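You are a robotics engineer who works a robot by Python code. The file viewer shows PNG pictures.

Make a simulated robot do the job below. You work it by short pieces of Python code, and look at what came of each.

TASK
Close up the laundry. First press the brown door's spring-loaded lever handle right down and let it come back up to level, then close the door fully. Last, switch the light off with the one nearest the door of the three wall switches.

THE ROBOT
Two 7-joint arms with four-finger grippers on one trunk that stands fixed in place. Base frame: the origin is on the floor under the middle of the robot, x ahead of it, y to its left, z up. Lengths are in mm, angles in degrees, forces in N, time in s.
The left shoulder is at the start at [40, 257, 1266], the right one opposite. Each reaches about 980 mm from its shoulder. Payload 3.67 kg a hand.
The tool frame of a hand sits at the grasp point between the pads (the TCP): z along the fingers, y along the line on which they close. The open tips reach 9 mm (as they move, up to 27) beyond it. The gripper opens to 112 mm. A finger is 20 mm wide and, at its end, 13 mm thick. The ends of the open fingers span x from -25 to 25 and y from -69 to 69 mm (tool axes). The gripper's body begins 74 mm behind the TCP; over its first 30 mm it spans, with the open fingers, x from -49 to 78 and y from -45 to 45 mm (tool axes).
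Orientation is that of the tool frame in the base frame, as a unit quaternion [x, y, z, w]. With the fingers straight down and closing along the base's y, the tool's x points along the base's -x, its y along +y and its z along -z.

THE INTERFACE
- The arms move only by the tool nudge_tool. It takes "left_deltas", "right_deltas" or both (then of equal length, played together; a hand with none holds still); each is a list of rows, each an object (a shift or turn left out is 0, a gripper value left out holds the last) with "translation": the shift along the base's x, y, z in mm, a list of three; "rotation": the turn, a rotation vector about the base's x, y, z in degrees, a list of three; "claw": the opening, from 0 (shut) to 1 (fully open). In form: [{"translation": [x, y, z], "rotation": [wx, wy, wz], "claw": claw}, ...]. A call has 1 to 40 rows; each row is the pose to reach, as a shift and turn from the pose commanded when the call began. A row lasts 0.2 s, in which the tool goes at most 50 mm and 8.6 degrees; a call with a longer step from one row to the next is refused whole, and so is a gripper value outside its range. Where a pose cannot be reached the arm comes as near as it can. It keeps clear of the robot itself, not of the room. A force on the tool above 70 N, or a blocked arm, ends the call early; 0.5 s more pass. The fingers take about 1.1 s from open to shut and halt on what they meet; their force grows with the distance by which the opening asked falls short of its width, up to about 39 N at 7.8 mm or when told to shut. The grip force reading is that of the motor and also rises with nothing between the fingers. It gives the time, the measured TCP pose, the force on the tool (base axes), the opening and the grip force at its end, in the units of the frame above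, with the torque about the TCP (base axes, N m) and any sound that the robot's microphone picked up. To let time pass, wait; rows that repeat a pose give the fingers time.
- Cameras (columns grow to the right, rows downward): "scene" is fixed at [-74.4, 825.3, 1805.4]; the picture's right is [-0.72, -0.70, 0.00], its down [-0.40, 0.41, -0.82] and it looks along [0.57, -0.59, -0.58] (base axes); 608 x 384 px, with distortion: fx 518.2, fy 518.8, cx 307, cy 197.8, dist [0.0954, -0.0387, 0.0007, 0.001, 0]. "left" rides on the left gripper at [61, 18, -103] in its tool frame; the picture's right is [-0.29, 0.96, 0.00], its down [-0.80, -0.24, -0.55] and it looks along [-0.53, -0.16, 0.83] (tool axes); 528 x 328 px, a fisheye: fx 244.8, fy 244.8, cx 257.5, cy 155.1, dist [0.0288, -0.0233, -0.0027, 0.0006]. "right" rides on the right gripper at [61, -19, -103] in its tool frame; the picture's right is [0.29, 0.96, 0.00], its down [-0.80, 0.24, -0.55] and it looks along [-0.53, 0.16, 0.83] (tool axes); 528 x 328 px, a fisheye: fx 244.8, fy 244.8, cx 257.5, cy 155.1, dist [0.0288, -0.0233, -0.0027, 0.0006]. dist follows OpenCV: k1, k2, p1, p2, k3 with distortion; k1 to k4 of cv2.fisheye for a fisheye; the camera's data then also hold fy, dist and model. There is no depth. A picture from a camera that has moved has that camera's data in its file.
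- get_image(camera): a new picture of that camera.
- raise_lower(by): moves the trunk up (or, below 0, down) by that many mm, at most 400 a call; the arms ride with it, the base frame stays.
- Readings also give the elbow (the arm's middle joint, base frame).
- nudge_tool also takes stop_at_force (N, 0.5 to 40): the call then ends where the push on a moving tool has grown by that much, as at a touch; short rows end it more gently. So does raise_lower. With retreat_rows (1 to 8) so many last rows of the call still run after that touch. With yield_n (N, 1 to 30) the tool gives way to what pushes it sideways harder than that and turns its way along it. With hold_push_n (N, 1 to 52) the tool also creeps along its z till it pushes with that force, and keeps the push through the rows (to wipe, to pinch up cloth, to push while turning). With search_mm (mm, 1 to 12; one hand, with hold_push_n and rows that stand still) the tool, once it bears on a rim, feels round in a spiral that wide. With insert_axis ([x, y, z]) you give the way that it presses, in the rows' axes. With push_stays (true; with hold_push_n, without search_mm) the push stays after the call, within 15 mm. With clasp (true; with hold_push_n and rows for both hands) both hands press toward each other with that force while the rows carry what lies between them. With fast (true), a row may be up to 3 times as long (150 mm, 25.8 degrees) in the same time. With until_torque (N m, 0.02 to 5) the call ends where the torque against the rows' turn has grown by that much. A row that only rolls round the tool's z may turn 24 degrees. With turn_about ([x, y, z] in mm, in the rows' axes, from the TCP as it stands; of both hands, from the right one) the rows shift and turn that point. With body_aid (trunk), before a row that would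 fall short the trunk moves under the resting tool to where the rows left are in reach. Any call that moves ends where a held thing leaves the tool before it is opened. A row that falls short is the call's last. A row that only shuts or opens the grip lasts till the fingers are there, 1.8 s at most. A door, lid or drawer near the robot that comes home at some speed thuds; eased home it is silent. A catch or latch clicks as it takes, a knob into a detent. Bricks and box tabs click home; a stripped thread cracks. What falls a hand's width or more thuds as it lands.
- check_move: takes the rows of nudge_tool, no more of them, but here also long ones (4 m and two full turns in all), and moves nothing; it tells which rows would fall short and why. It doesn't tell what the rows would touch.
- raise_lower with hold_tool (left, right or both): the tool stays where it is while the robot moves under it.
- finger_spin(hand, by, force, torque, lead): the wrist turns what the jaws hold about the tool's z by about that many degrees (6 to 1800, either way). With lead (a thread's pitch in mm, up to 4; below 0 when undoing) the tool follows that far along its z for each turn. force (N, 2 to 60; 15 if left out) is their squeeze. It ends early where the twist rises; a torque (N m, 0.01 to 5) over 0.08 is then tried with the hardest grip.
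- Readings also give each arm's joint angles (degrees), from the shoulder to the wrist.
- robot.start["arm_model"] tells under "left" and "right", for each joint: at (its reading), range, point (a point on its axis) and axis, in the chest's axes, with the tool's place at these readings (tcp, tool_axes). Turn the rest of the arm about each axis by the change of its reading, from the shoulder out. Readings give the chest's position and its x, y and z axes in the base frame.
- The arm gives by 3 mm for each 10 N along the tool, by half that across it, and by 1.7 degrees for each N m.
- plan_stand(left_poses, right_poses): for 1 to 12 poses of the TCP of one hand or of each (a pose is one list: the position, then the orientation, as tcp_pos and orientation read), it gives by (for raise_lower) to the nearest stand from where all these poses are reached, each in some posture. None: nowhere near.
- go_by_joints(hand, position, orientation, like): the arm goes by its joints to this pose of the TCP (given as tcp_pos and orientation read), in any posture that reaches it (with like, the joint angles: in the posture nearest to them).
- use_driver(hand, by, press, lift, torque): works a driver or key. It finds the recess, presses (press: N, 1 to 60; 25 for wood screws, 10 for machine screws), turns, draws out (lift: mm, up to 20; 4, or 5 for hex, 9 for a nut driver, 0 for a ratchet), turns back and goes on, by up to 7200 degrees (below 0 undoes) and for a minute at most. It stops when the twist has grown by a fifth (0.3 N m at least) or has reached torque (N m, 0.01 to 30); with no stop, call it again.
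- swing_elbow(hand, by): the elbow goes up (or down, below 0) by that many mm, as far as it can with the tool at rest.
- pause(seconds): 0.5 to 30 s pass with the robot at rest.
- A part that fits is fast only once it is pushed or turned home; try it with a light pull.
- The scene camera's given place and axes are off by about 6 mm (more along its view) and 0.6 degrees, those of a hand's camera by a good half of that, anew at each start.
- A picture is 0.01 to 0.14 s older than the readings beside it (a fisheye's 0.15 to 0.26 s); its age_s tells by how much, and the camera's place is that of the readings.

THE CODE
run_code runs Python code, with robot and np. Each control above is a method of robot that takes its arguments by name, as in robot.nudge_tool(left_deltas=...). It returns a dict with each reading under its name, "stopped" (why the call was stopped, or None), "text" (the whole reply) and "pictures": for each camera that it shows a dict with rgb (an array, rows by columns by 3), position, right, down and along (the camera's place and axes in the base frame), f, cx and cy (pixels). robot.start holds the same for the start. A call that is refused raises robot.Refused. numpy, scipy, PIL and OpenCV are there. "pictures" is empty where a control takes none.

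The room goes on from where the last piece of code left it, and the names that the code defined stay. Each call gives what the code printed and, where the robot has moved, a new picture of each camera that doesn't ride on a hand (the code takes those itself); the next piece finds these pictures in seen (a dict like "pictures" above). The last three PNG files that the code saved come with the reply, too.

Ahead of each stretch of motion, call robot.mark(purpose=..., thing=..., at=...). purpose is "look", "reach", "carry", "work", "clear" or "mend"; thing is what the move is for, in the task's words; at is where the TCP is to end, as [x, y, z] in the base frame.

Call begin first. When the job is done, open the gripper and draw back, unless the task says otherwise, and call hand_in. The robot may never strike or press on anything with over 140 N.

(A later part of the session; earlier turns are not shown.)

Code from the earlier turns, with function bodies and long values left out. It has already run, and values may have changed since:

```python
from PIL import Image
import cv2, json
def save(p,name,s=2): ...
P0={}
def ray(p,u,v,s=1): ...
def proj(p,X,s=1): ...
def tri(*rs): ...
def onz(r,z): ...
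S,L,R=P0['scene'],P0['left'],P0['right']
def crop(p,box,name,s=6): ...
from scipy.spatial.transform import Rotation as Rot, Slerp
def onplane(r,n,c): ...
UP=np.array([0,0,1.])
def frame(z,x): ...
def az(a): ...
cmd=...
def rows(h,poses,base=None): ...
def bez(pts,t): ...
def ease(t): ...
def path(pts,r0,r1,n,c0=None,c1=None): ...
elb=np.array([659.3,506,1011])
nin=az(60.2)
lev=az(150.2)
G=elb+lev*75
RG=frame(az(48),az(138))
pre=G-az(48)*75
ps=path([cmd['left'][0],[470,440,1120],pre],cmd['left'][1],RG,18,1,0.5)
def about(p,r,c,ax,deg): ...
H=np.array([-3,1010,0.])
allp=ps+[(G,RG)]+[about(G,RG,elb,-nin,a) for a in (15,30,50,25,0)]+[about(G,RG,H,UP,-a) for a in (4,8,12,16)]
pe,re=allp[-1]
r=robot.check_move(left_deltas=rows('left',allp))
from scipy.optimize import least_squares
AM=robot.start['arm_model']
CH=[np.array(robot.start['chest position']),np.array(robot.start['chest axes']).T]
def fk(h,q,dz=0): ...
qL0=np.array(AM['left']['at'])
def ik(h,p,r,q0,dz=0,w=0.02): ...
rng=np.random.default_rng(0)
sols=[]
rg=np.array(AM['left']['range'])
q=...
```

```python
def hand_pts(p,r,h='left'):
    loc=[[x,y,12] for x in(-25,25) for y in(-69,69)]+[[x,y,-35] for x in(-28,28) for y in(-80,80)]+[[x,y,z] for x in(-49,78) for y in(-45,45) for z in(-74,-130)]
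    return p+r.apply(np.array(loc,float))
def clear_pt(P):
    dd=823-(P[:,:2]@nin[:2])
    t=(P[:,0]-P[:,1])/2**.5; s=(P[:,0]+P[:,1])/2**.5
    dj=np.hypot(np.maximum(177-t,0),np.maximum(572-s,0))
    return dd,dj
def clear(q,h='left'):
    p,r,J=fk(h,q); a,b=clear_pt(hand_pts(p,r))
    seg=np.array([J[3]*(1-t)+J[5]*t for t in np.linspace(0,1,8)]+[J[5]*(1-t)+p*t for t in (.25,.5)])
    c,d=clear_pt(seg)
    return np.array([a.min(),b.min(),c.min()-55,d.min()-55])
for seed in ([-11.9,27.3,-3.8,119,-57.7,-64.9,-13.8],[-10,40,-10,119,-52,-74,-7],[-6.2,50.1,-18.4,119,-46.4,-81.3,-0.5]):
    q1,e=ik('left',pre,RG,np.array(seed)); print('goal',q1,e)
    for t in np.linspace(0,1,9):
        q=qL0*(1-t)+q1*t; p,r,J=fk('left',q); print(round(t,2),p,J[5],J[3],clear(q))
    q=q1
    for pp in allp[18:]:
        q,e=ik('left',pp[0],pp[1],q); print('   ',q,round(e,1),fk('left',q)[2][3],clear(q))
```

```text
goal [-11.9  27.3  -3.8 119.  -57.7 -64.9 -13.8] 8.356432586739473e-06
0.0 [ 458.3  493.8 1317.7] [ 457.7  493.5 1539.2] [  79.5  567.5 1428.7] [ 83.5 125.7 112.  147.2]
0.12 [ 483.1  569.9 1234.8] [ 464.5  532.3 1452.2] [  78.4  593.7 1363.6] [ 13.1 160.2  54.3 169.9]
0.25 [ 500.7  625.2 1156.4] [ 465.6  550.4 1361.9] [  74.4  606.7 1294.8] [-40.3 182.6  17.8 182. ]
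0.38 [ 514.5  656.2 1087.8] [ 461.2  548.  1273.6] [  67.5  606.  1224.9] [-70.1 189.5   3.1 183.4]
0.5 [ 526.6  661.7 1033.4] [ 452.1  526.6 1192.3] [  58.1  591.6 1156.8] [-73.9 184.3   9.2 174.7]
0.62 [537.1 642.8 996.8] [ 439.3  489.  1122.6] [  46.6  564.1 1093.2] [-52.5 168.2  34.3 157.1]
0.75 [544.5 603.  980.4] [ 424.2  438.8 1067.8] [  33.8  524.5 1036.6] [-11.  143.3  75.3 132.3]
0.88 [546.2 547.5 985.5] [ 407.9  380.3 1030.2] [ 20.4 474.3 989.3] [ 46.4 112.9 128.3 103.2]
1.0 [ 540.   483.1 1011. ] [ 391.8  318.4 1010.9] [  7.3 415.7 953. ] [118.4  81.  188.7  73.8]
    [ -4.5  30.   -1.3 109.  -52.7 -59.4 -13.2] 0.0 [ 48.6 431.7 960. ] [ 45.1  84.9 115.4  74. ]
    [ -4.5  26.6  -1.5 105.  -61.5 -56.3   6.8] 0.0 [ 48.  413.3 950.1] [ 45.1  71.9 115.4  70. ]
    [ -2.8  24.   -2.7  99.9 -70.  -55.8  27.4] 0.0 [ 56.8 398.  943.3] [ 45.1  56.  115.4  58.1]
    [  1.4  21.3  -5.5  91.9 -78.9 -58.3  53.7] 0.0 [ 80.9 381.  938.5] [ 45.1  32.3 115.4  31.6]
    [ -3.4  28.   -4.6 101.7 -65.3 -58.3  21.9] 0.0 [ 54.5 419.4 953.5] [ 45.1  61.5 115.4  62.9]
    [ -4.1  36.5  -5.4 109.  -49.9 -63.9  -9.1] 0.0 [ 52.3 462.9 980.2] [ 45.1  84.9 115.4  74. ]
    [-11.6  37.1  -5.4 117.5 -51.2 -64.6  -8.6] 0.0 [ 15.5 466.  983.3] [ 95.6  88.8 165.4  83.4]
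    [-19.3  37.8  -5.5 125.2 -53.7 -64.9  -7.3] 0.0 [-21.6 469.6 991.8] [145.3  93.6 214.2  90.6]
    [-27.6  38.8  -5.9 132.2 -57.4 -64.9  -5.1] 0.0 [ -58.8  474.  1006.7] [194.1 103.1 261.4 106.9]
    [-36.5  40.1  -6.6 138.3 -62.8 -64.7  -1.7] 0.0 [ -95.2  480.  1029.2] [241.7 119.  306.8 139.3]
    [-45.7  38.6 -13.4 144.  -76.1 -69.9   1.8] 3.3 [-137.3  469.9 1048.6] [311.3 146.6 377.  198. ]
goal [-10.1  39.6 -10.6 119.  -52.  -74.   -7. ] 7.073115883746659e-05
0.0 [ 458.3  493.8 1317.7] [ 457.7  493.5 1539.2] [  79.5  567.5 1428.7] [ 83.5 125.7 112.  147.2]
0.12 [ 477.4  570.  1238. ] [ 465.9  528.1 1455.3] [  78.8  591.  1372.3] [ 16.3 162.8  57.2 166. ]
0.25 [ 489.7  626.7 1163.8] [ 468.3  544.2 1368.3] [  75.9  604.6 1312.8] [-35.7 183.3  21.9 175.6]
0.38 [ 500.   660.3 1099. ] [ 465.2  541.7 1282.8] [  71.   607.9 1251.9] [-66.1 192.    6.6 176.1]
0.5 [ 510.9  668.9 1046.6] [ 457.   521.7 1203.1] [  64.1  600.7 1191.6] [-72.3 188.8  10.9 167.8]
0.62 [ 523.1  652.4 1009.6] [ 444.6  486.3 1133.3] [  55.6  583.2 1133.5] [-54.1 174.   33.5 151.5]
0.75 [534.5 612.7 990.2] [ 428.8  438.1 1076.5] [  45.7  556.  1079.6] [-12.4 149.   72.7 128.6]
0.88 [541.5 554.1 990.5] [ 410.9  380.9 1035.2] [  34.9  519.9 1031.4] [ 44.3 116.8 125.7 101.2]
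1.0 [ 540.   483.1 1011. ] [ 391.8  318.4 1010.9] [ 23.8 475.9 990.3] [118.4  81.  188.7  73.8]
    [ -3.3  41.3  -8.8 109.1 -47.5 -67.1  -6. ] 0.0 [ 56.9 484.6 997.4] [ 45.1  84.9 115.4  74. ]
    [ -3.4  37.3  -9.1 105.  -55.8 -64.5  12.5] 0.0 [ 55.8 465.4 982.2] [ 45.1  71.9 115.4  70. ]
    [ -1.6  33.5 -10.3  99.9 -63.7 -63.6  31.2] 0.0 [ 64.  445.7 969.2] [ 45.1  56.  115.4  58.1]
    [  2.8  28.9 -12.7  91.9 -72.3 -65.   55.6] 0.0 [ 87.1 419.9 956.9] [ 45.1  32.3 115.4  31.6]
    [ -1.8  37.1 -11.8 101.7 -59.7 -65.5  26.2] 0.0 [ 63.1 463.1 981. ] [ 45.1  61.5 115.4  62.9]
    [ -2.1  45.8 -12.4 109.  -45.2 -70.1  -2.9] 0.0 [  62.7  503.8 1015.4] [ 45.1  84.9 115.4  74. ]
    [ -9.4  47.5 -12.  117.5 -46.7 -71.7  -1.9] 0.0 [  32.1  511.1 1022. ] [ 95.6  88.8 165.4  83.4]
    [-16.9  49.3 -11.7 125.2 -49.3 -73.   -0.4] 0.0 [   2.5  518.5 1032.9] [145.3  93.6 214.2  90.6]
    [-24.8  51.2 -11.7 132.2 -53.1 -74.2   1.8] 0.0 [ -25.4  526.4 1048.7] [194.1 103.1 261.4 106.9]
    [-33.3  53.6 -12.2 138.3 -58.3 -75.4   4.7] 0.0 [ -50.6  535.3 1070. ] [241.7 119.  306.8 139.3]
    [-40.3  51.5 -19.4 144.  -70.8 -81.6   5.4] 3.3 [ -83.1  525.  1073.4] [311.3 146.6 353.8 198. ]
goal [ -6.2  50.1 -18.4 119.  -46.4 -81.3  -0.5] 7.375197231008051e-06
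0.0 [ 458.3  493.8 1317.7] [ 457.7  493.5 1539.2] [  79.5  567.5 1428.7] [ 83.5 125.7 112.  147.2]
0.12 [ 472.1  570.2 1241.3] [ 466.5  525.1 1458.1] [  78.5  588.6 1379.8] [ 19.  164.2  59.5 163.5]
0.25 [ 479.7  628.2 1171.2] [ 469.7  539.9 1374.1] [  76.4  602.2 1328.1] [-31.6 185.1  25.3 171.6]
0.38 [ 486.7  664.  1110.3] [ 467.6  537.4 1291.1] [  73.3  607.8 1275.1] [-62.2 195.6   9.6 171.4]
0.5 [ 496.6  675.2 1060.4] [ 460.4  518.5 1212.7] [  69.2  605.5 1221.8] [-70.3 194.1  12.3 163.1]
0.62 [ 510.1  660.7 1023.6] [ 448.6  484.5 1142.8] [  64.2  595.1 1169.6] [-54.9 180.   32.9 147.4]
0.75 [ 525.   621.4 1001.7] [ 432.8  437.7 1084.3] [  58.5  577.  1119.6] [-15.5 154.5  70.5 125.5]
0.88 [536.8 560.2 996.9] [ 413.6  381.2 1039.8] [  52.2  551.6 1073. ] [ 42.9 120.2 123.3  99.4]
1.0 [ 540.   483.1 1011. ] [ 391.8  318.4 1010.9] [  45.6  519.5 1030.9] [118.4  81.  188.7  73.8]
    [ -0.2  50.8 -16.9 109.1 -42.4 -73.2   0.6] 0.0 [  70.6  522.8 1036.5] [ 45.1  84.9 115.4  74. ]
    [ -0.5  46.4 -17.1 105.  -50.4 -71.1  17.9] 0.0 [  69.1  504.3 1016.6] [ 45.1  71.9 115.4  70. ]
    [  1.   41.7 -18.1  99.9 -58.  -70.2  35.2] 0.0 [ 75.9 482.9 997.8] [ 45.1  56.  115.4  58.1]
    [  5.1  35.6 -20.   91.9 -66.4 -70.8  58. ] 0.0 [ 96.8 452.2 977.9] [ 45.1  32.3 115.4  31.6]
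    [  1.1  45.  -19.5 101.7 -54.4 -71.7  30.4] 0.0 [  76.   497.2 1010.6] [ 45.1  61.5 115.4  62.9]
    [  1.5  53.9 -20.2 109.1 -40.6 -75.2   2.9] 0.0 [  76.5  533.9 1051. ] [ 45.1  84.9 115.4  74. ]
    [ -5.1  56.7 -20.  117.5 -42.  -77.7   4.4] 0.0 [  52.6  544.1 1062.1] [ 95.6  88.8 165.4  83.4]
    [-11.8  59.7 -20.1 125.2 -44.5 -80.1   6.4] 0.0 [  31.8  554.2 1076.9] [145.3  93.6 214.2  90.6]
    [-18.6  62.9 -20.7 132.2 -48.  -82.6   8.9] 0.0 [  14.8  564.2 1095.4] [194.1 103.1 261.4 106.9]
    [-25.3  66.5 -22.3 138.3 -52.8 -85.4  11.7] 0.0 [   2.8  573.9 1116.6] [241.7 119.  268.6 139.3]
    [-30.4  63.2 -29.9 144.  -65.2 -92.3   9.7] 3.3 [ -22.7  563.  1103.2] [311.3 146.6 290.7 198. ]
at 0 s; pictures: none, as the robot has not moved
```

```python
G=elb+lev*80; RG=frame(az(44),az(134)); pre=G-az(44)*75
p0,r0=cmd['left']; sl=Slerp([0,1],Rot.concatenate([r0,RG]))
for pm,tr in (([450,470,1170],0.3),([455,460,1130],0.4),([470,460,1100],0.4),([470,460,1100],0.55)):
  for seed in ([-10,60,0,125,40,-60,20],):
    pm=np.array(pm,float); rm=sl(tr)
    q1,e=ik('left',pm,rm,np.array(seed,float)); print('goal',pm,tr,q1,round(e,2))
    for t in np.linspace(0,1,7):
        q=qL0*(1-t)+q1*t; p,r,J=fk('left',q); print(round(t,2),p,J[5],J[3],clear(q))
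    q=q1
    for pp in path([pm,(pm+pre)/2+[-10,-10,-30],pre],rm,RG,6):
        q,e=ik('left',pp[0],pp[1],q); print('   ',q,round(e,1),fk('left',q)[2][3],clear(q))
```

```text
goal [ 450.  470. 1170.] 0.3 [  -2.1   97.3   16.1  127.3   76.7 -100.8   24.1] 0.01
0.0 [ 458.3  493.8 1317.7] [ 457.7  493.5 1539.2] [  79.5  567.5 1428.7] [ 83.5 125.7 112.  147.2]
0.17 [ 455.4  497.9 1285.2] [ 455.4  478.5 1505.9] [  78.3  576.1 1411.3] [ 83.9 129.4 118.  138.3]
0.33 [ 452.9  498.9 1256. ] [ 450.2  461.4 1474.3] [  77.1  583.8 1393.4] [ 87.5 129.  127.  129.9]
0.5 [ 451.   496.5 1230.2] [ 442.   442.3 1444.8] [  76.1  590.4 1375.2] [ 94.3 124.7 138.8 122.2]
0.67 [ 449.8  490.5 1208.1] [ 430.8  421.7 1417.8] [  75.1  596.  1356.5] [100.6 119.7 153.4 115.5]
0.83 [ 449.1  480.9 1189.7] [ 416.7  399.9 1393.3] [  74.2  600.6 1337.6] [110.3 114.2 170.7 110.1]
1.0 [ 448.7  467.6 1175.3] [ 399.8  377.4 1371.7] [  73.4  604.  1318.5] [123.7 108.4 190.5 107.7]
    [ -4.7  98.   12.7 131.2  66.5 -97.7  25.6] 0.0 [  76.4  603.6 1319.3] [123.6 102.  199.2 102.8]
    [-12.8 102.7   9.9 134.9  51.8 -92.4  31. ] 0.0 [  89.8  598.2 1339.6] [124.4  96.1 204.2  98.6]
    [-27.6 110.8  10.4 135.6  34.6 -89.8  40.7] 0.0 [ 129.   583.  1367.1] [125.5  93.3 198.   95. ]
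    [-42.9 119.5  11.4 132.2  19.  -92.6  50.2] 0.0 [ 185.3  559.3 1375.8] [121.6  93.5 190.6  93.8]
    [-54.5 126.6  11.6 126.5   8.4 -97.7  56.1] 0.0 [ 233.7  535.  1365.1] [118.2  96.7 187.6  93.6]
    [ -61.5  130.9   11.3  121.4    2.6 -101.4   58.8] 0.0 [ 262.3  518.  1350.6] [115.5  99.5 185.4  94.1]
goal [ 455.  460. 1130.] 0.4 [ -9.   98.9  14.3 133.4  64.3 -96.8  28.6] 0.01
0.0 [ 458.3  493.8 1317.7] [ 457.7  493.5 1539.2] [  79.5  567.5 1428.7] [ 83.5 125.7 112.  147.2]
0.17 [ 458.1  500.1 1273.9] [ 459.8  471.8 1493.6] [  81.3  575.5 1411.9] [ 82.2 127.9 118.2 130.5]
0.33 [ 457.3  502.2 1235.3] [ 456.   448.1 1450.1] [  82.5  582.7 1394.6] [ 85.7 121.3 128.7 116.4]
0.5 [ 456.4  499.5 1202.1] [ 446.5  422.8 1409.6] [  83.1  589.  1377. ] [ 89.8 115.  143.5 105.3]
0.67 [ 455.7  491.3 1174.1] [ 431.4  396.4 1372.8] [  83.1  594.4 1359.1] [ 98.8 108.7 162.4  97.3]
0.83 [ 454.8  477.2 1151.6] [ 411.1  369.5 1340.2] [  82.4  599.  1340.9] [113.9 102.6 185.5  93.9]
1.0 [ 453.2  456.9 1134.8] [ 386.1  342.7 1312.4] [  81.1  602.6 1322.7] [135.5  97.4 204.8 101.6]
    [-13.6 101.9  12.3 135.4  55.6 -93.7  31.8] 0.0 [  89.8  599.  1335.9] [135.3  95.  203.6  98.4]
    [-23.3 107.9  11.5 136.6  42.9 -90.6  38.5] 0.0 [ 114.7  589.  1358.7] [135.1  93.1 199.9  95.7]
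    [-35.8 115.4  11.9 135.2  28.7 -90.9  46.8] 0.0 [ 157.9  571.2 1374.9] [131.8  92.3 193.9  94.3]
    [-47.5 122.6  12.  131.1  16.5 -94.4  53.6] 0.0 [ 205.5  549.1 1374.8] [125.8  93.1 189.3  92.8]
    [-56.1 128.2  11.5 125.8   8.1 -98.5  57.6] 0.0 [ 242.9  528.8 1364. ] [120.   96.7 188.4  93.1]
    [ -61.3  131.6   10.8  121.4    3.2 -101.4   59.4] 0.0 [ 264.7  515.2 1352.8] [115.5  99.5 185.4  94.1]
goal [ 470.  460. 1100.] 0.4 [-17.4 103.2  16.5 131.3  63.2 -90.8  32.3] 0.02
0.0 [ 458.3  493.8 1317.7] [ 457.7  493.5 1539.2] [  79.5  567.5 1428.7] [ 83.5 125.7 112.  147.2]
0.17 [ 463.7  499.7 1269.9] [ 465.2  469.7 1489.4] [  85.2  573.5 1415. ] [ 80.2 123.2 116.6 125.2]
0.33 [ 467.1  502.  1227.1] [ 465.4  444.9 1441.1] [  89.8  579.1 1400.9] [ 81.9 113.3 125.4 107.5]
0.5 [ 469.2  499.7 1189.3] [ 458.6  419.4 1395.4] [  93.3  584.2 1386.4] [ 83.7 104.9 138.7  94.3]
0.67 [ 470.2  491.8 1156.2] [ 445.2  393.6 1353.2] [  95.6  588.8 1371.8] [ 91.6  97.8 156.3  85.5]
0.83 [ 470.   477.7 1128. ] [ 425.8  367.9 1315.3] [  96.8  593.  1357. ] [106.3  91.5 178.5  81.5]
1.0 [ 468.2  456.9 1104.8] [ 401.1  342.7 1282.4] [  96.7  596.6 1342.1] [128.1  86.1 202.2  88.3]
    [-21.7 106.3  14.9 133.1  54.8 -88.8  36. ] 0.0 [ 108.9  591.5 1353.9] [128.7  84.4 200.5  87.4]
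    [-29.7 111.7  13.8 134.2  42.4 -87.7  42.5] 0.0 [ 135.8  580.2 1370. ] [129.8  84.3 197.   86.6]
    [-39.9 118.4  13.2 133.1  28.9 -89.5  49.9] 0.0 [ 175.9  562.3 1379.4] [128.1  86.  192.6  87.7]
    [-49.4 124.8  12.3 129.7  17.3 -93.8  55.7] 0.0 [ 217.7  541.2 1376.6] [123.6  89.6 190.1  89.7]
    [-56.6 129.8  11.1 125.2   9.1 -98.3  59.1] 0.0 [ 250.1  522.4 1366.4] [119.1  95.4 190.4  91.9]
    [ -61.   133.    10.   121.4    4.3 -101.3   60.7] 0.0 [ 269.1  509.9 1356.9] [115.5  99.5 185.4  94.1]
goal [ 470.  460. 1100.] 0.55 [-21.9 104.1  15.4 137.   46.5 -93.8  34.6] 0.02
0.0 [ 458.3  493.8 1317.7] [ 457.7  493.5 1539.2] [  79.5  567.5 1428.7] [ 83.5 125.7 112.  147.2]
0.17 [ 463.   505.7 1262.9] [ 467.3  463.6 1480.4] [  87.3  573.2 1415.1] [ 77.3 122.2 116.3 119.4]
0.33 [ 465.7  512.7 1216.7] [ 466.5  433.  1423.3] [  93.6  578.4 1401. ] [ 74.2 112.6 126.   98.3]
0.5 [ 467.8  512.7 1178.2] [ 455.8  402.2 1369.8] [  98.5  583.3 1386.5] [ 75.6 105.2 141.5  84.1]
0.67 [ 469.4  503.9 1146.8] [ 435.9  371.7 1321.4] [ 102.   587.7 1371.8] [ 86.4  98.9 163.1  76.6]
0.83 [ 469.8  485.1 1122. ] [ 407.9  342.1 1279.5] [ 103.9  591.7 1356.9] [107.7  93.3 191.   82. ]
1.0 [ 467.4  456.2 1103.8] [ 373.2  314.1 1245.2] [ 104.4  595.3 1342. ] [139.9  92.5 199.5  95.3]
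    [-27.1 107.6  14.4 137.2  39.7 -92.5  38.6] 0.0 [ 120.1  589.2 1353.4] [140.5  92.4 197.   95. ]
    [-35.4 112.9  13.9 136.2  30.1 -92.3  44.6] 0.0 [ 149.3  577.4 1365.3] [138.5  92.3 192.8  93.2]
    [-44.6 118.7  13.7 133.5  20.2 -94.1  50.4] 0.0 [ 186.2  561.1 1369.4] [133.6  92.4 188.6  92. ]
    [-52.6 124.   13.2 129.3  12.  -97.   54.7] 0.0 [ 220.7  543.7 1364.7] [127.4  93.8 186.5  92.1]
    [-58.3 128.1  12.4 124.8   5.9 -99.7  57.2] 0.0 [ 246.2  529.  1356.3] [120.8  97.3 186.6  93.1]
    [ -61.6  130.5   11.6  121.4    2.3 -101.5   58.4] 0.0 [ 261.   519.4 1349.4] [115.5  99.5 185.4  94.1]
at 0 s; pictures: none, as the robot has not moved
```

```python
def after(G,RG):
    a=[(G,RG)]+[about(G,RG,elb,-nin,a) for a in (15,30,52,25,0)]+[about(G,RG,H,UP,-a) for a in (5,10,16)]
    return a
def path2(pts,r0,r1,n,rf,c0=None,c1=None):
    sl=Slerp([0,1],Rot.concatenate([r0,r1])); out=[]
    for i in range(1,n+1):
        t=ease(i/n); out.append((bez(pts,t),sl(min(1,1-(1-min(t,1))**rf)),None if c1 is None else c0+(c1-c0)*t))
    return out
for ctrl in ([470,440,1120],[480,470,1200],[490,430,1250],[500,420,1300],[520,480,1300]):
  for rf in (1,1.5,2,3):
    ps=path2([p0,ctrl,pre],r0,RG,20,rf)
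    r=robot.check_move(left_deltas=rows('left',ps+after(G,RG)))
    q=qL0.copy(); cl=[]
    for pp in ps: q,e=ik('left',pp[0],pp[1],q); cl.append(clear(q))
    print(ctrl,rf,q,np.min(cl,0),r['text'][:150])
```

```text
[470, 440, 1120] 1 [ -59.8  138.6    6.7  121.4    8.9 -100.7   65.8] [ 83.5  81.2 115.5  83.3] left hand would fall short: row 23, 24, 25, 26 (row 23: joint 1, 2 at its end (1 is at the shoulder); short by 19.0 mm and 13.0 degrees; another postu
[470, 440, 1120] 1.5 [ -60.1  136.8    7.7  121.4    7.4 -101.    64.2] [ 84.4  89.7 118.1  92. ] left hand would fall short: row 23, 24, 25, 26 (row 23: joint 1, 2 at its end (1 is at the shoulder); short by 19.0 mm and 13.0 degrees; another postu
[470, 440, 1120] 2 [ -60.4  135.3    8.6  121.4    6.1 -101.1   62.8] [ 85.3  94.9 120.6  94.1] left hand would fall short: row 23, 24, 25, 26 (row 23: joint 1, 2 at its end (1 is at the shoulder); short by 19.0 mm and 13.0 degrees; another postu
[470, 440, 1120] 3 [ -61.   132.8   10.1  121.4    4.2 -101.3   60.5] [ 87.3  99.5 125.7  94.1] left hand would fall short: row 23, 24, 25, 26 (row 23: joint 1, 2 at its end (1 is at the shoulder); short by 19.0 mm and 14.0 degrees; another postu
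[480, 470, 1200] 1 [ -60.3  136.     8.2  121.4    6.7 -101.1   63.4] [ 81.7  87.1 113.7  87.3] left hand would fall short: row 23, 24, 25, 26 (row 23: joint 1, 2 at its end (1 is at the shoulder); short by 19.0 mm and 13.0 degrees; another postu
[480, 470, 1200] 1.5 [ -60.8  133.5    9.6  121.4    4.8 -101.3   61.2] [ 82.7  95.  116.3  94.1] left hand would fall short: row 23, 24, 25, 26 (row 23: joint 1, 2 at its end (1 is at the shoulder); short by 19.0 mm and 13.0 degrees; another postu
[480, 470, 1200] 2 [ -61.3  131.8   10.8  121.4    3.3 -101.4   59.5] [ 83.6  99.5 118.9  94.1] left hand would fall short: row 23, 24, 25, 26 (row 23: joint 1, 2 at its end (1 is at the shoulder); short by 19.0 mm and 13.0 degrees; another postu
[480, 470, 1200] 3 [ -62.   129.4   12.4  121.4    1.3 -101.5   57.3] [ 85.6  99.5 123.9  94.1] every row is in reach
[490, 430, 1250] 1 [ -59.7  139.4    6.3  121.4    9.5 -100.6   66.5] [ 83.4  70.5 115.4  72.3] left hand would fall short: row 23, 24, 25, 26 (row 23: joint 1, 2 at its end (1 is at the shoulder); short by 19.0 mm and 13.0 degrees; another postu
[490, 430, 1250] 1.5 [ -60.   137.5    7.3  121.4    7.9 -100.9   64.8] [ 84.3  78.8 118.   81.1] left hand would fall short: row 23, 24, 25, 26 (row 23: joint 1, 2 at its end (1 is at the shoulder); short by 19.0 mm and 13.0 degrees; another postu
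[490, 430, 1250] 2 [ -60.3  135.9    8.2  121.4    6.7 -101.1   63.4] [ 85.2  85.4 120.6  86.3] left hand would fall short: row 23, 24, 25, 26 (row 23: joint 1, 2 at its end (1 is at the shoulder); short by 19.0 mm and 13.0 degrees; another postu
[490, 430, 1250] 3 [ -60.8  133.6    9.6  121.4    4.8 -101.3   61.2] [ 87.2  93.9 125.6  91.6] left hand would fall short: row 23, 24, 25, 26 (row 23: joint 1, 2 at its end (1 is at the shoulder); short by 19.0 mm and 14.0 degrees; another postu
[500, 420, 1300] 1 [ -59.6  140.1    5.9  121.4   10.  -100.5   67.2] [ 83.6  63.5 115.6  65.5] left hand would fall short: row 23, 24, 25, 26 (row 23: joint 1, 2 at its end (1 is at the shoulder); short by 19.0 mm and 13.0 degrees; another postu
[500, 420, 1300] 1.5 [ -59.9  138.3    6.9  121.4    8.6 -100.8   65.5] [ 84.5  71.9 118.2  74.4] left hand would fall short: row 23, 24, 25, 26 (row 23: joint 1, 2 at its end (1 is at the shoulder); short by 19.0 mm and 13.0 degrees; another postu
[500, 420, 1300] 2 [ -60.1  136.7    7.7  121.4    7.3 -101.    64.1] [ 85.5  79.  120.8  79.4] left hand would fall short: row 23, 24, 25, 26 (row 23: joint 1, 2 at its end (1 is at the shoulder); short by 19.0 mm and 13.0 degrees; another postu
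[500, 420, 1300] 3 [ -60.6  134.4    9.1  121.4    5.5 -101.2   62. ] [ 87.4  88.6 125.8  85.5] left hand would fall short: row 23, 24, 25, 26 (row 23: joint 1, 2 at its end (1 is at the shoulder); short by 19.0 mm and 14.0 degrees; another postu
[520, 480, 1300] 1 [ -60.2  136.6    7.8  121.4    7.2 -101.    64. ] [ 80.2  77.1 112.1  73.6] left hand would fall short: row 23, 24, 25, 26 (row 23: joint 1, 2 at its end (1 is at the shoulder); short by 19.0 mm and 13.0 degrees; another postu
[520, 480, 1300] 1.5 [ -60.7  134.     9.3  121.4    5.2 -101.3   61.6] [ 81.1  84.2 114.8  82.7] left hand would fall short: row 23, 24, 25, 26 (row 23: joint 1, 2 at its end (1 is at the shoulder); short by 19.0 mm and 13.0 degrees; another postu
[520, 480, 1300] 2 [ -61.2  132.2   10.5  121.4    3.7 -101.4   60. ] [ 82.   89.8 117.3  89.2] left hand would fall short: row 23, 24, 25, 26 (row 23: joint 1, 2 at its end (1 is at the shoulder); short by 19.0 mm and 13.0 degrees; another postu
[520, 480, 1300] 3 [ -61.9  129.9   12.   121.4    1.8 -101.5   57.8] [ 84.   97.4 122.3  94.1] left hand would fall short: row 23, 24, 25, 26 (row 23: joint 1, 2 at its end (1 is at the shoulder); short by 19.0 mm and 14.0 degrees; another postu
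at 0 s; pictures: scene
```

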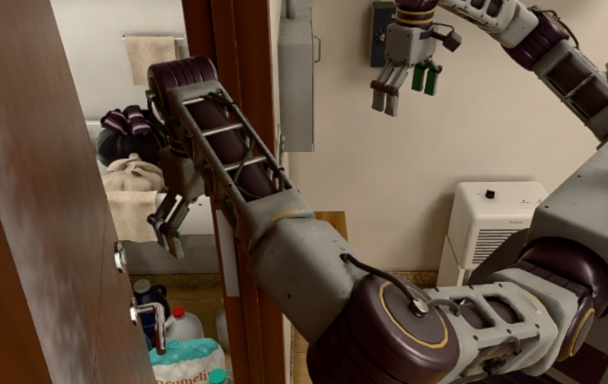

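```python
def path3(pts,r0,r1,n,nr,c0=None,c1=None):
    sl=Slerp([0,1],Rot.concatenate([r0,r1])); out=[]
    for i in range(1,n+1):
        t=min(ease(i/n),1); u=min(i/nr,1); u=0.75*u+0.25*(3*u*u-2*u**3)
        out.append((bez(pts,t),sl(min(u,1)),None if c1 is None else c0+(c1-c0)*t))
    return out
print((RG*r0.inv()).magnitude()*57.3,pre)
for ctrl in ([480,470,1200],[480,490,1200],[470,490,1230],[500,490,1160],[480,490,1160],[460,480,1200],[480,500,1260]):
  for n,nr in ((24,14),(24,16),(22,16),(22,18)):
    ps=path3([p0,ctrl,pre],r0,RG,n,nr)
    r=robot.check_move(left_deltas=rows('left',ps+after(G,RG)))
    q=qL0.copy(); cl=[]; q2=[]
    for pp in ps: q,e=ik('left',pp[0],pp[1],q); cl.append(clear(q)); q2.append(q[1])
    print(ctrl,n,nr,round(min(q2)),np.min(cl,0),r['text'][:110])
```

```text
98.78901244579961 [ 535.9  493.7 1011. ]
[480, 470, 1200] 24 14 115 [ 83.5  99.5 118.9  94.1] every row is in reach
[480, 470, 1200] 24 16 115 [ 83.   99.5 117.5  94.1] left hand would fall short: row 27, 28, 29, 30 (row 27: joint 1, 2 at its end (1 is at the shoulder); short by
[480, 470, 1200] 22 16 114 [ 83.1  97.5 117.6  94.1] left hand would fall short: row 25, 26, 27, 28 (row 25: joint 1, 2 at its end (1 is at the shoulder); short by
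[480, 470, 1200] 22 18 114 [ 82.7  93.8 116.5  94.1] left hand would fall short: row 25, 26, 27, 28 (row 25: joint 1, 2 at its end (1 is at the shoulder); short by
[480, 490, 1200] 24 14 114 [ 82.7  99.5 118.1  94.1] every row is in reach
[480, 490, 1200] 24 16 113 [ 82.2  99.5 116.7  94.1] every row is in reach
[480, 490, 1200] 22 16 113 [ 82.2  99.5 116.7  94.1] left hand would fall short: row 25, 26, 27, 28 (row 25: joint 1, 2 at its end (1 is at the shoulder); short by
[480, 490, 1200] 22 18 113 [ 81.8  99.5 115.6  94.1] left hand would fall short: row 25, 26, 27, 28 (row 25: joint 1, 2 at its end (1 is at the shoulder); short by
[470, 490, 1230] 24 14 114 [ 83.   99.5 118.4  94.1] every row is in reach
[470, 490, 1230] 24 16 113 [ 82.4  99.5 117.   94.1] every row is in reach
[470, 490, 1230] 22 16 113 [ 82.4  99.5 117.   94.1] every row is in reach
[470, 490, 1230] 22 18 113 [ 82.   99.5 115.9  94.1] left hand would fall short: row 25, 26, 27, 28 (row 25: joint 1, 2 at its end (1 is at the shoulder); short by
[500, 490, 1160] 24 14 114 [ 82.3  99.5 117.7  94.1] every row is in reach
[500, 490, 1160] 24 16 114 [ 81.8  99.5 116.3  94.1] left hand would fall short: row 27, 28, 29, 30 (row 27: joint 1, 2 at its end (1 is at the shoulder); short by
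[500, 490, 1160] 22 16 114 [ 81.7  97.4 116.2  94.1] left hand would fall short: row 25, 26, 27, 28 (row 25: joint 1, 2 at its end (1 is at the shoulder); short by
[500, 490, 1160] 22 18 114 [ 81.3  93.6 115.1  92. ] left hand would fall short: row 25, 26, 27, 28 (row 25: joint 1, 2 at its end (1 is at the shoulder); short by
[480, 490, 1160] 24 14 113 [ 82.7  99.5 118.1  94.1] every row is in reach
[480, 490, 1160] 24 16 113 [ 82.2  99.5 116.7  94.1] left hand would fall short: row 27, 28, 29, 30 (row 27: joint 1, 2 at its end (1 is at the shoulder); short by
[480, 490, 1160] 22 16 112 [ 82.2  99.5 116.7  94.1] left hand would fall short: row 25, 26, 27, 28 (row 25: joint 1, 2 at its end (1 is at the shoulder); short by
[480, 490, 1160] 22 18 112 [ 81.8  99.5 115.6  94.1] left hand would fall short: row 25, 26, 27, 28 (row 25: joint 1, 2 at its end (1 is at the shoulder); short by
[460, 480, 1200] 24 14 113 [ 83.6  99.5 119.   94.1] every row is in reach
[460, 480, 1200] 24 16 113 [ 83.1  99.5 117.6  94.1] every row is in reach
[460, 480, 1200] 22 16 112 [ 83.1  99.5 117.7  94.1] every row is in reach
[460, 480, 1200] 22 18 112 [ 82.7  99.5 116.6  94.1] left hand would fall short: row 25, 26, 27, 28 (row 25: joint 1, 2 at its end (1 is at the shoulder); short by
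[480, 500, 1260] 24 14 114 [ 82.3  99.5 117.7  94.1] every row is in reach
[480, 500, 1260] 24 16 114 [ 81.8  99.5 116.3  94.1] every row is in reach
[480, 500, 1260] 22 16 114 [ 81.8  99.5 116.3  94.1] every row is in reach
[480, 500, 1260] 22 18 114 [ 81.4  99.5 115.2  94.1] left hand would fall short: row 25, 26, 27, 28 (row 25: joint 1, 2 at its end (1 is at the shoulder); short by
at 0 s; pictures: scene
```

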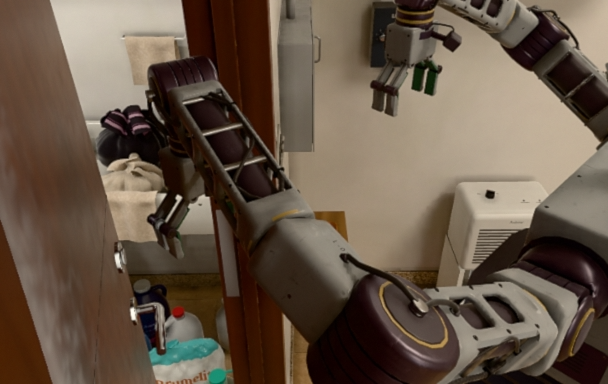

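```python
def show(r,h):
    print('stopped:',r['stopped']); print('\n'.join(l for l in r['text'].split('\n') if not l.startswith('right_' if h=='left' else 'left_')))
def go(h,ps,**kw):
    r=robot.nudge_tool(**{h+'_deltas':rows(h,ps)},**kw)
    if r['stopped'] is None and not any(k in kw for k in('yield_n','hold_push_n')): cmd[h]=[ps[-1][0].copy(),ps[-1][1]]
    else: cmd[h]=[np.array(r[h+'_tcp_pos']),Rot.from_quat(r[h+'_orientation'])]
    show(r,h); return r
def pic(c): return robot.get_image(camera=c)['pictures'][c]
ps=path3([p0,[465,495,1240],pre],r0,RG,24,14,1,0.45)
print(robot.check_move(left_deltas=rows('left',ps+after(G,RG)))['text'])
robot.mark(purpose='reach',thing="the brown door's lever handle",at=[float(v) for v in G])
r=go('left',ps)
L1=pic('left'); S1=pic('scene'); R1=pic('right'); save(L1,'l.png',3); save(S1,'s.png',2)
```

```text
left hand would fall short: row 27, 28, 29, 30 (row 27: joint 1, 2 at its end (1 is at the shoulder); short by 20.0 mm and 14.0 degrees; another posture of the arm reaches the last pose; with body_aid the robot looks for a place from which the rows are in reach)
stopped: None
time: 6.2
left_tcp_pos: [534.1, 491.8, 1013.4]
left_orientation: [0.278, 0.652, 0.649, 0.276]
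left_contact_force: [0.4, 0.2, 0.3]
left_moment: [0.03, 0.0, -0.02]
left_opening: 49.3
left_grip_force: 0.2
left_joint angles: [-63.0, 123.0, 16.2, 122.2, -3.7, -101.0, 51.4]
left_elbow: [231.9, 547.2, 1332.5]
left joints allow a turn about the tool's z of: [240.0, -120.0]
trunk travel left (down, up): [-387.0, 127.0]
chest position: [4.4, 1.6, 1267.0]
chest axes: [[1.0, 0.0, -0.0041], [0.0, 1.0, -0.0018], [0.0041, 0.0018, 1.0]]
at 6 s; pictures: scene, l.png, s.png
```

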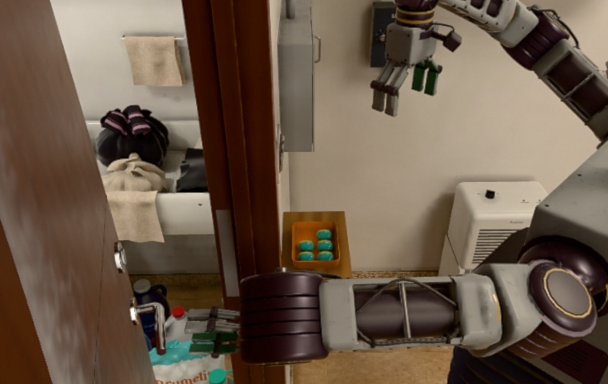

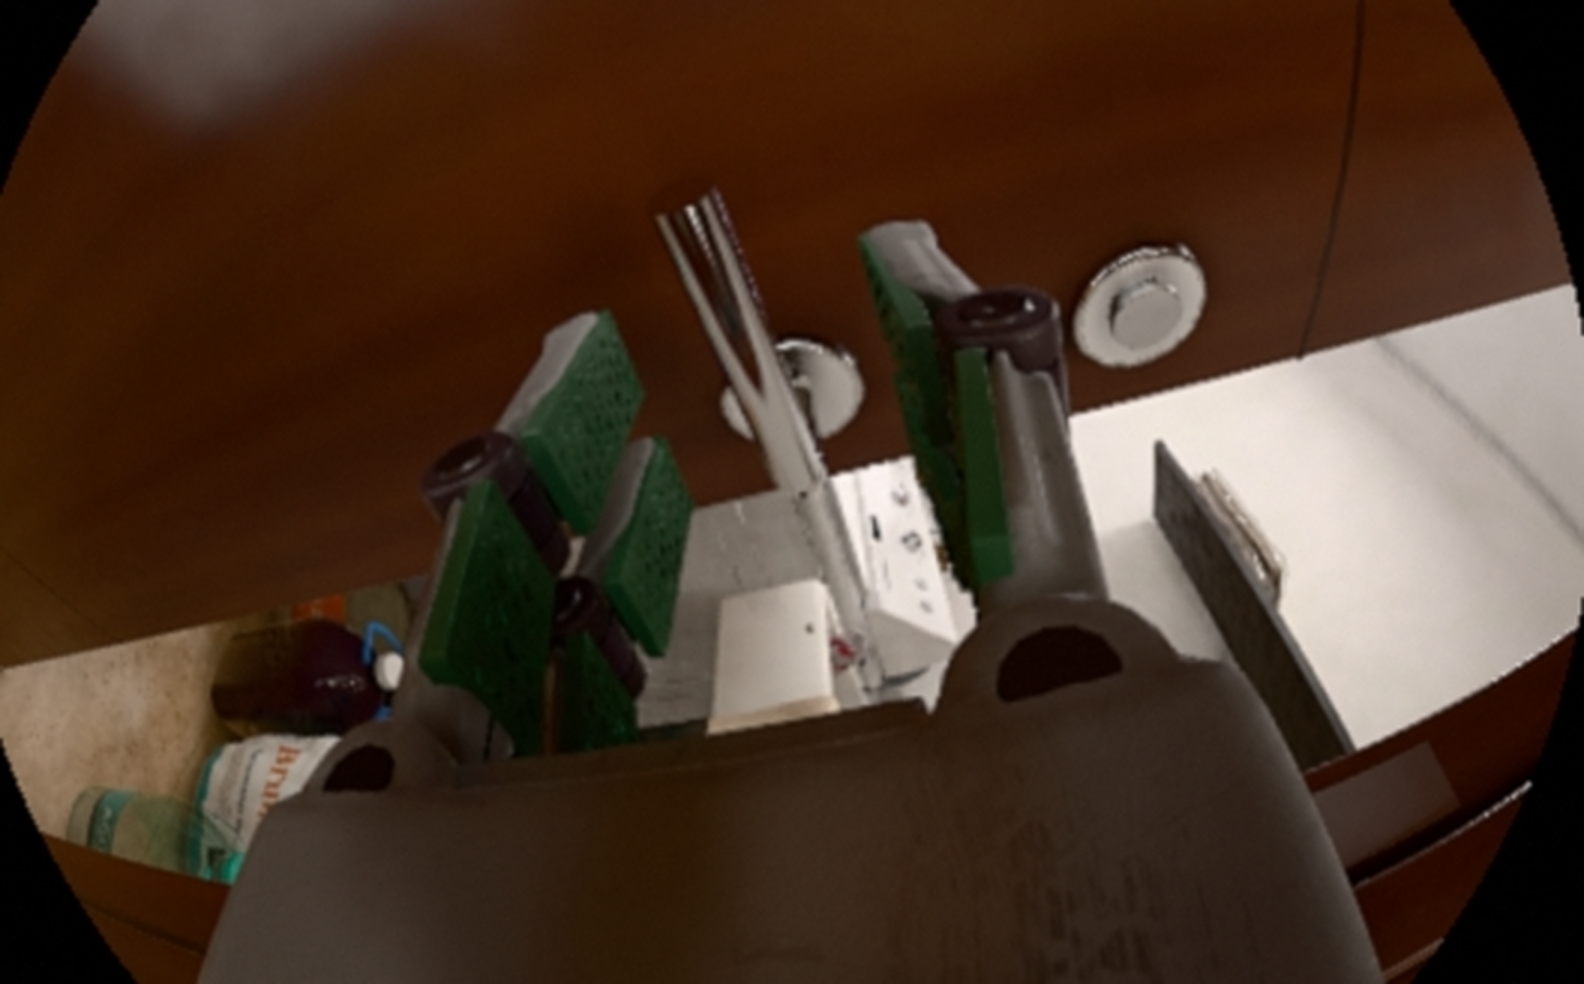

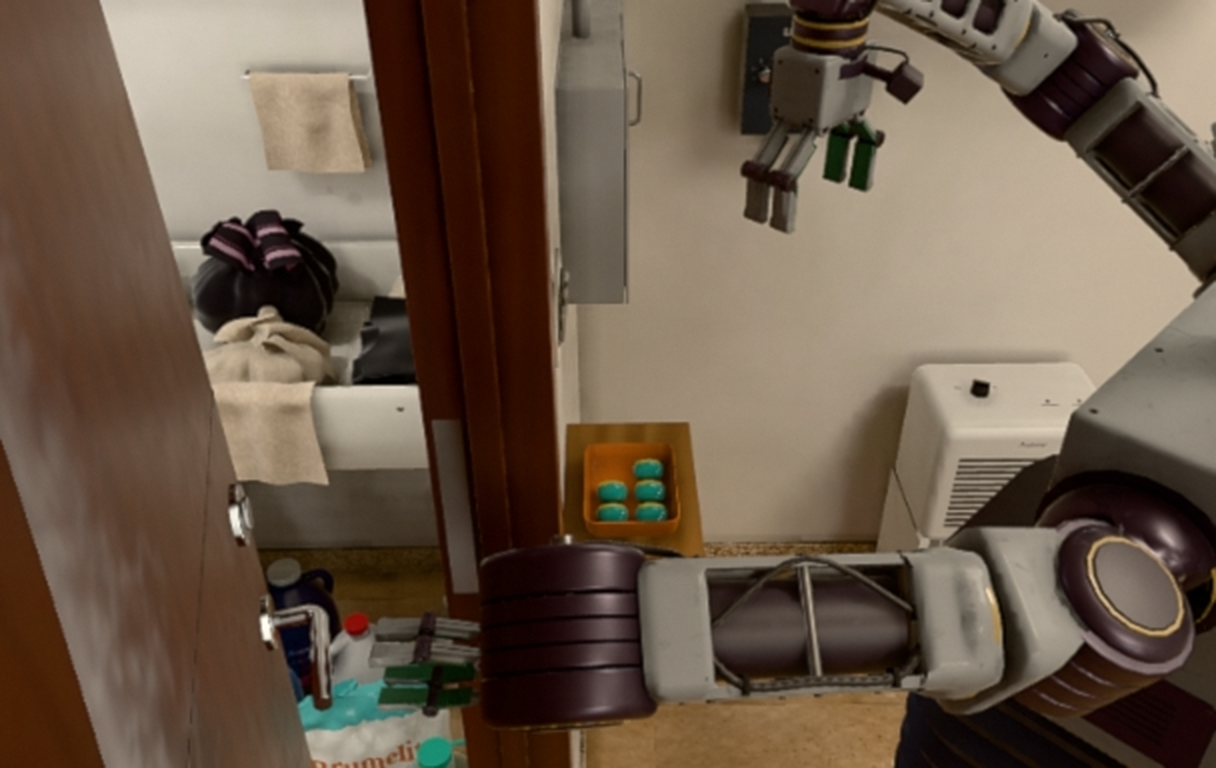

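```python
print('tip',tri(ray(S,485,1052,3),ray(L,930,280,3),ray(L1,686,200,3)), tri(ray(L,930,280,3),ray(L1,686,200,3)))
print('elbow',tri(ray(S,477,920,3),ray(L,877,445,3),ray(L1,800,478,3)),tri(ray(L,877,445,3),ray(L1,800,478,3)))
print('rose',tri(ray(S,405,933,3),ray(L,936,455,3),ray(L1,792,394,3)),tri(ray(L,936,455,3),ray(L1,792,394,3)))
print('lock',tri(ray(S,361,772,3),ray(L,986,597,3),ray(L1,1139,308,3)))
for frac in (1,0.7,0.5,0.3,0):
    a=[(G,RG)]+[(about(G,RG,elb,-nin,a)[0]-[0,0,15],about(G,RG,elb,-nin,a*frac)[1]) for a in (10,20,30,40,45,52,25,0)]+[about(G,RG,H,UP,-a) for a in (0,5,10,13,15,17)]
    print(frac,robot.check_move(left_deltas=rows('left',a))['text'])
```

```text
tip (array([ 565.5,  561.1, 1001.2]), [4.2, 3.0, 2.5]) (array([566.8, 563.8, 998.2]), [0.8, 0.8])
elbow (array([668.7, 505.3, 999.3]), [5.7, 3.0, 4.4]) (array([673. , 508.4, 996.3]), [1.3, 1.3])
rose (array([690.5, 543.4, 999.9]), [4.1, 1.5, 3.0]) (array([691.9, 545.6, 997.6]), [0.5, 0.5])
lock (array([ 691.6,  544.5, 1142.4]), [5.9, 3.4, 2.8])
1 left hand would fall short: row 3, 4, 5, 6, 7, 8, 9 (row 3: joint 1, 2 at its end (1 is at the shoulder); short by 13.0 mm and 8.0 degrees; another posture of the arm reaches the last pose; with body_aid the robot looks for a place from which the rows are in reach)
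0.7 left hand would fall short: row 3, 4, 5, 6, 7, 8, 9 (row 3: joint 1, 2 at its end (1 is at the shoulder); short by 10.0 mm and 4.0 degrees; another posture of the arm reaches the last pose; with body_aid the robot looks for a place from which the rows are in reach)
0.5 left hand would fall short: row 3, 4, 5, 6, 7, 8 (row 3: joint 1, 2 at its end (1 is at the shoulder); short by 8.0 mm and 3.0 degrees; another posture of the arm reaches the last pose; with body_aid the robot looks for a place from which the rows are in reach)
0.3 left hand would fall short: row 3, 4, 5, 6, 7, 8 (row 3: joint 1, 2 at its end (1 is at the shoulder); short by 5.0 mm and 1.0 degrees; another posture of the arm reaches the last pose; with body_aid the robot looks for a place from which the rows are in reach)
0 left hand would fall short: row 4, 5, 6, 7, 8 (row 4: joint 1, 2 at its end (1 is at the shoulder); short by 14.0 mm and 0.0 degrees; another posture of the arm reaches the last pose; with body_aid the robot looks for a place from which the rows are in reach)
at 6 s; pictures: scene
```

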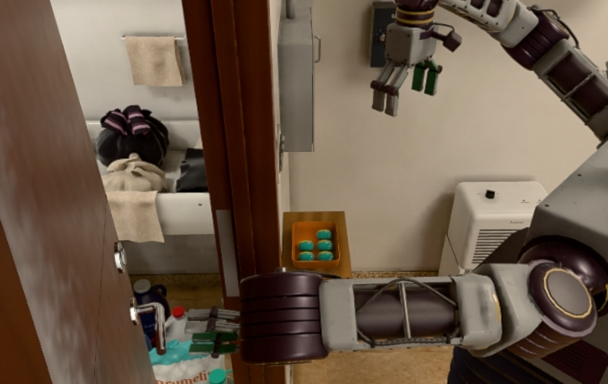

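```python
elb=np.array([667.8,504.5,999.]); G=elb+lev*80
qL1=np.array(r['left_joint angles']) if 'left_joint angles' in r else None
print(qL1)
def RT(a,pit):
    z=az(a)*np.cos(np.radians(pit))-UP*np.sin(np.radians(pit))
    y=np.cross(z,lev); y/=np.linalg.norm(y); return frame(z,np.cross(y,z))
for a0 in (44,50,56,60):
  for pit in (15,20,25,30,35):
    Rg=RT(a0,pit); y=Rg.apply([0,1,0])
    a=[(G,Rg)]+[about(G-y*12,Rg,elb,-nin,a) for a in (10,20,30,40,45,52,25,0)]+[about(G,Rg,H,UP,-a) for a in (0,5,10,13,15,16,17)]
    q=qL1.copy(); cl=[]
    for pp in a: q,e=ik('left',pp[0],pp[1],q); cl.append(clear(q))
    print(a0,pit,np.min(cl,0),q,robot.check_move(left_deltas=rows('left',a))['text'][:140])
```

```text
[ -63.   123.    16.2  122.2   -3.7 -101.    51.4]
44 15 [ 21.8  35.6 106.6  71.9] [-53.6 147.   -1.4 144.    3.3 -98.5  77.3] left hand would fall short: row 5, 6, 7, 8, 16 (row 5: joint 1, 2 at its end (1 is at the shoulder); short by 15.0 mm and 10.0 degrees; the 
44 20 [ 17.3  35.1 103.7  74.9] [-50.4 147.   -1.7 144.    6.1 -91.9  77.7] left hand would fall short: row 5, 6, 7, 8, 15, 16 (row 5: joint 1, 2 at its end (1 is at the shoulder); short by 5.0 mm and 3.0 degrees; th
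44 25 [ 12.3  33.7 100.   78.4] [-46.2 147.   -2.2 144.    9.6 -84.1  77.3] left hand would fall short: row 7, 15, 16 (row 7: joint 1, 2 at its end (1 is at the shoulder); short by 12.0 mm and 8.0 degrees; the last p
44 30 [ 7.6 32.3 95.4 82.9] [-41.1 147.   -3.2 144.   13.7 -74.9  75.8] left hand would fall short: row 7, 14, 15, 16 (row 7: joint 1, 2 at its end (1 is at the shoulder); short by 4.0 mm and 2.0 degrees; the las
44 35 [ 3.3 31.5 90.2 83.5] [-35.  143.4  -4.3 144.   18.3 -66.1  69.8] left hand would fall short: row 15, 16 (row 15: joint 4 at its end (1 is at the shoulder); short by 16.0 mm and 1.0 degrees; the last pose i
50 15 [ 24.6  31.3 109.3  63.2] [ -54.   147.     3.1  144.    11.9 -100.2   75.6] left hand would fall short: row 5, 6, 7, 8 (row 5: joint 1, 2 at its end (1 is at the shoulder); short by 12.0 mm and 8.0 degrees; another p
50 20 [ 19.9  30.5 106.3  64. ] [-50.8 147.    2.9 144.   15.  -93.9  75.3] left hand would fall short: row 6, 7, 8, 16 (row 6: joint 1, 2 at its end (1 is at the shoulder); short by 7.0 mm and 4.0 degrees; the last 
50 25 [ 14.8  30.5 102.5  64.4] [-46.9 147.    2.4 144.   18.6 -86.6  74.3] left hand would fall short: row 7, 15, 16 (row 7: joint 1, 2 at its end (1 is at the shoulder); short by 7.0 mm and 4.0 degrees; the last po
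50 30 [10.  30.  97.9 64.9] [-42.1 147.    1.4 144.   22.7 -78.3  72.4] left hand would fall short: row 15, 16 (row 15: joint 4 at its end (1 is at the shoulder); short by 9.0 mm and 1.0 degrees; the last pose is
50 35 [ 5.5 30.8 92.5 65.6] [-36.8 147.   -0.2 144.   27.  -69.4  69.6] left hand would fall short: row 15, 16 (row 15: joint 4 at its end (1 is at the shoulder); short by 9.0 mm and 1.0 degrees; the last pose is
56 15 [ 27.6  27.  110.8  40.9] [ -55.9  147.     8.2  142.4   20.2 -102.6   74.2] left hand would fall short: row 5, 6, 7, 8 (row 5: joint 1, 2 at its end (1 is at the shoulder); short by 9.0 mm and 5.0 degrees; another po
56 20 [ 22.4  25.8 107.8  41.8] [-50.9 147.    6.6 143.9  22.8 -95.4  73.6] left hand would fall short: row 7 (row 7: joint 1, 2 at its end (1 is at the shoulder); short by 12.0 mm and 7.0 degrees; another posture of
56 25 [ 17.2  25.4 103.9  43. ] [-47.  147.    6.  144.   26.2 -88.5  72.1] left hand would fall short: row 16 (row 16: joint 4 at its end (1 is at the shoulder); short by 8.0 mm and 1.0 degrees; the last pose is in 
56 30 [12.2 28.  99.2 44.5] [-42.6 147.    4.9 144.   29.9 -81.   70. ] left hand would fall short: row 16 (row 16: joint 4 at its end (1 is at the shoulder); short by 12.0 mm and 1.0 degrees; the last pose is in
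56 35 [ 7.6 30.4 93.7 46.3] [-37.9 145.8   3.5 144.   33.5 -73.5  66.2] left hand would fall short: row 16 (row 16: joint 4 at its end (1 is at the shoulder); short by 12.0 mm and 1.0 degrees; the last pose is in
60 15 [ 28.3  24.2 111.1  26. ] [ -57.2  147.    11.4  141.1   25.5 -104.1   73.4] left hand would fall short: row 5, 6, 7, 8 (row 5: joint 1, 2 at its end (1 is at the shoulder); short by 6.0 mm and 4.0 degrees; another po
60 20 [ 24.   22.7 108.1  27.3] [-52.2 147.    9.8 142.6  28.1 -97.1  72.4] left hand would fall short: row 7 (row 7: joint 1, 2 at its end (1 is at the shoulder); short by 8.0 mm and 5.0 degrees; another posture of 
60 25 [ 18.7  22.3 104.2  29. ] [-47.2 147.    8.1 143.7  30.8 -89.7  70.9] every row is in reach
60 30 [13.6 26.1 99.5 31.1] [-42.8 147.    6.8 144.   34.1 -82.4  68.7] left hand would fall short: row 16 (row 16: joint 4 at its end (1 is at the shoulder); short by 3.0 mm and 0.0 degrees; the last pose is in 
60 35 [ 8.8 30.2 94.  33.6] [-39.2 139.4   7.  144.   35.5 -79.   60.2] left hand would fall short: row 16 (row 16: joint 4 at its end (1 is at the shoulder); short by 4.0 mm and 0.0 degrees; the last pose is in
at 6 s; pictures: scene
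```

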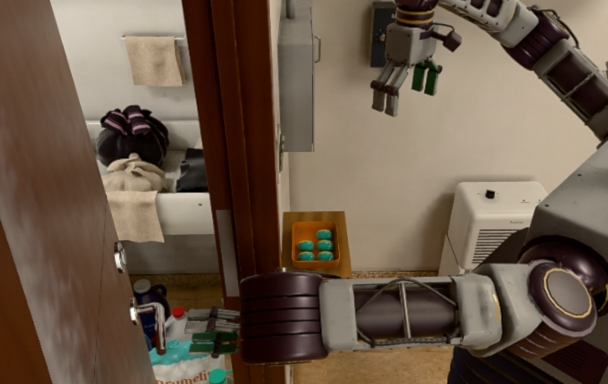

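```python
pre=G-az(44)*75
for seed in ([-11.9,27.3,-3.8,119,-57.7,-64.9,-13.8],[-6.2,50.1,-18.4,119,-46.4,-81.3,-0.5],[8,64,-38,119,-36,-91,10]):
    q1,e=ik('left',pre,RG,np.array(seed)); print('goal',q1,e)
    for t in np.linspace(0,1,9):
        q=qL1*(1-t)+q1*t; p,r_,J=fk('left',q); print(round(t,2),p,J[5],J[3],clear(q))
```

```text
goal [-14.9  29.5  -2.4 118.9 -56.5 -60.3 -10.9] 0.0011508439608742874
0.0 [ 530.6  490.4 1016.6] [ 370.9  336.9 1016.8] [ 231.9  546.4 1329. ] [115.1 101.  178.5  95.8]
0.12 [ 522.9  540.5 1030.9] [ 370.5  379.8 1030.3] [ 170.8  581.2 1313.6] [ 76.2 136.6 146.7 130. ]
0.25 [ 510.1  578.3 1035.6] [ 363.4  412.3 1035.7] [ 111.   602.  1282.7] [ 50.7 167.6 121.2 157.9]
0.38 [ 497.1  601.6 1031.2] [ 353.9  432.5 1033.1] [  57.7  608.  1238.5] [ 37.3 190.4 107.9 178.1]
0.5 [ 488.3  609.1 1020.1] [ 346.3  439.1 1024.1] [  15.2  598.8 1184. ] [ 34.6 201.1 105.8 188.2]
0.62 [ 487.1  600.6 1006.1] [ 343.9  431.7 1011.9] [ -13.3  574.9 1124. ] [ 41.8 196.9 113.6 185.2]
0.75 [495.7 576.5 994.3] [ 348.8  410.7 1000.6] [ -26.3  537.4 1063.3] [ 57.9 176.8 129.8 168.5]
0.88 [513.9 538.1 990.2] [361.5 377.5 994.8] [ -23.7  487.8 1007.5] [ 81.7 141.4 153.2 134.8]
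1.0 [540.1 488.  999. ] [380.8 334.1 998.9] [ -7.1 428.2 961.6] [112.6  92.4 182.5  87. ]
goal [ -9.5  52.9 -17.4 118.9 -46.1 -77.    3.3] 0.0013834155556333065
0.0 [ 530.6  490.4 1016.6] [ 370.9  336.9 1016.8] [ 231.9  546.4 1329. ] [115.1 101.  178.5  95.8]
0.12 [ 522.   538.6 1035.2] [ 370.5  377.1 1029. ] [ 183.2  574.3 1323.5] [ 76.6 134.7 148.9 128.4]
0.25 [ 509.   575.2 1043.5] [ 364.7  407.4 1034.4] [ 136.   594.1 1305.5] [ 51.2 163.5 124.5 153.8]
0.38 [ 496.2  598.5 1041.8] [ 357.2  426.3 1032.8] [  93.5  605.4 1276. ] [ 38.1 184.7 111.3 171.6]
0.5 [ 487.9  607.  1032.1] [ 351.3  432.7 1025.6] [  59.   607.8 1236.9] [ 35.9 194.7 108.4 180.3]
0.62 [ 487.1  599.9 1018.1] [ 349.7  426.3 1015.2] [  34.7  601.3 1190.9] [ 43.4 191.  114.8 177.3]
0.75 [ 495.9  577.3 1004.5] [ 354.1  407.1 1004.8] [  22.3  586.  1141.2] [ 59.1 172.4 129.7 162.1]
0.88 [514.1 539.6 996.4] [364.9 375.9 998.2] [  22.5  562.4 1091.2] [ 81.9 139.2 152.4 132.3]
1.0 [540.1 488.  999. ] [380.8 334.1 998.9] [  34.7  531.1 1044.7] [112.6  92.4 182.5  87. ]
goal [  5.8  67.4 -38.4 118.9 -37.1 -86.6  14.3] 0.0013073641758336054
0.0 [ 530.6  490.4 1016.6] [ 370.9  336.9 1016.8] [ 231.9  546.4 1329. ] [115.1 101.  178.5  95.8]
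0.12 [ 519.7  543.5 1041.5] [ 370.4  380.2 1030.4] [ 188.4  570.  1333. ] [ 72.2 137.8 146.  131.4]
0.25 [ 503.8  583.9 1053.9] [ 364.2  412.7 1037.1] [ 146.4  588.2 1324.3] [ 44.5 169.5 119.9 157.5]
0.38 [ 488.4  609.6 1054. ] [ 356.3  432.6 1036.4] [ 109.5  600.7 1303.9] [ 30.6 192.8 105.9 176.4]
0.5 [ 478.7  619.1 1044.1] [ 350.5  439.1 1029.4] [  80.6  607.1 1273.7] [ 28.6 203.6 102.8 185.1]
0.62 [ 478.4  611.6 1028.1] [ 349.4  431.8 1018.7] [  62.3  607.5 1236.4] [ 36.8 199.3 109.6 181.1]
0.75 [ 489.2  586.9 1011.5] [ 354.5  411.1 1007.7] [  56.1  601.9 1195.3] [ 53.9 178.6 125.4 164.1]
0.88 [ 510.8  545.3 1000. ] [ 365.6  377.9 1000. ] [  62.5  590.4 1153.9] [ 79.1 142.4 149.7 134.6]
1.0 [540.1 488.  999. ] [380.8 334.1 998.9] [  81.2  573.3 1116. ] [112.6  92.4 182.5  87.1]
at 6 s; pictures: none, as the robot has not moved
```

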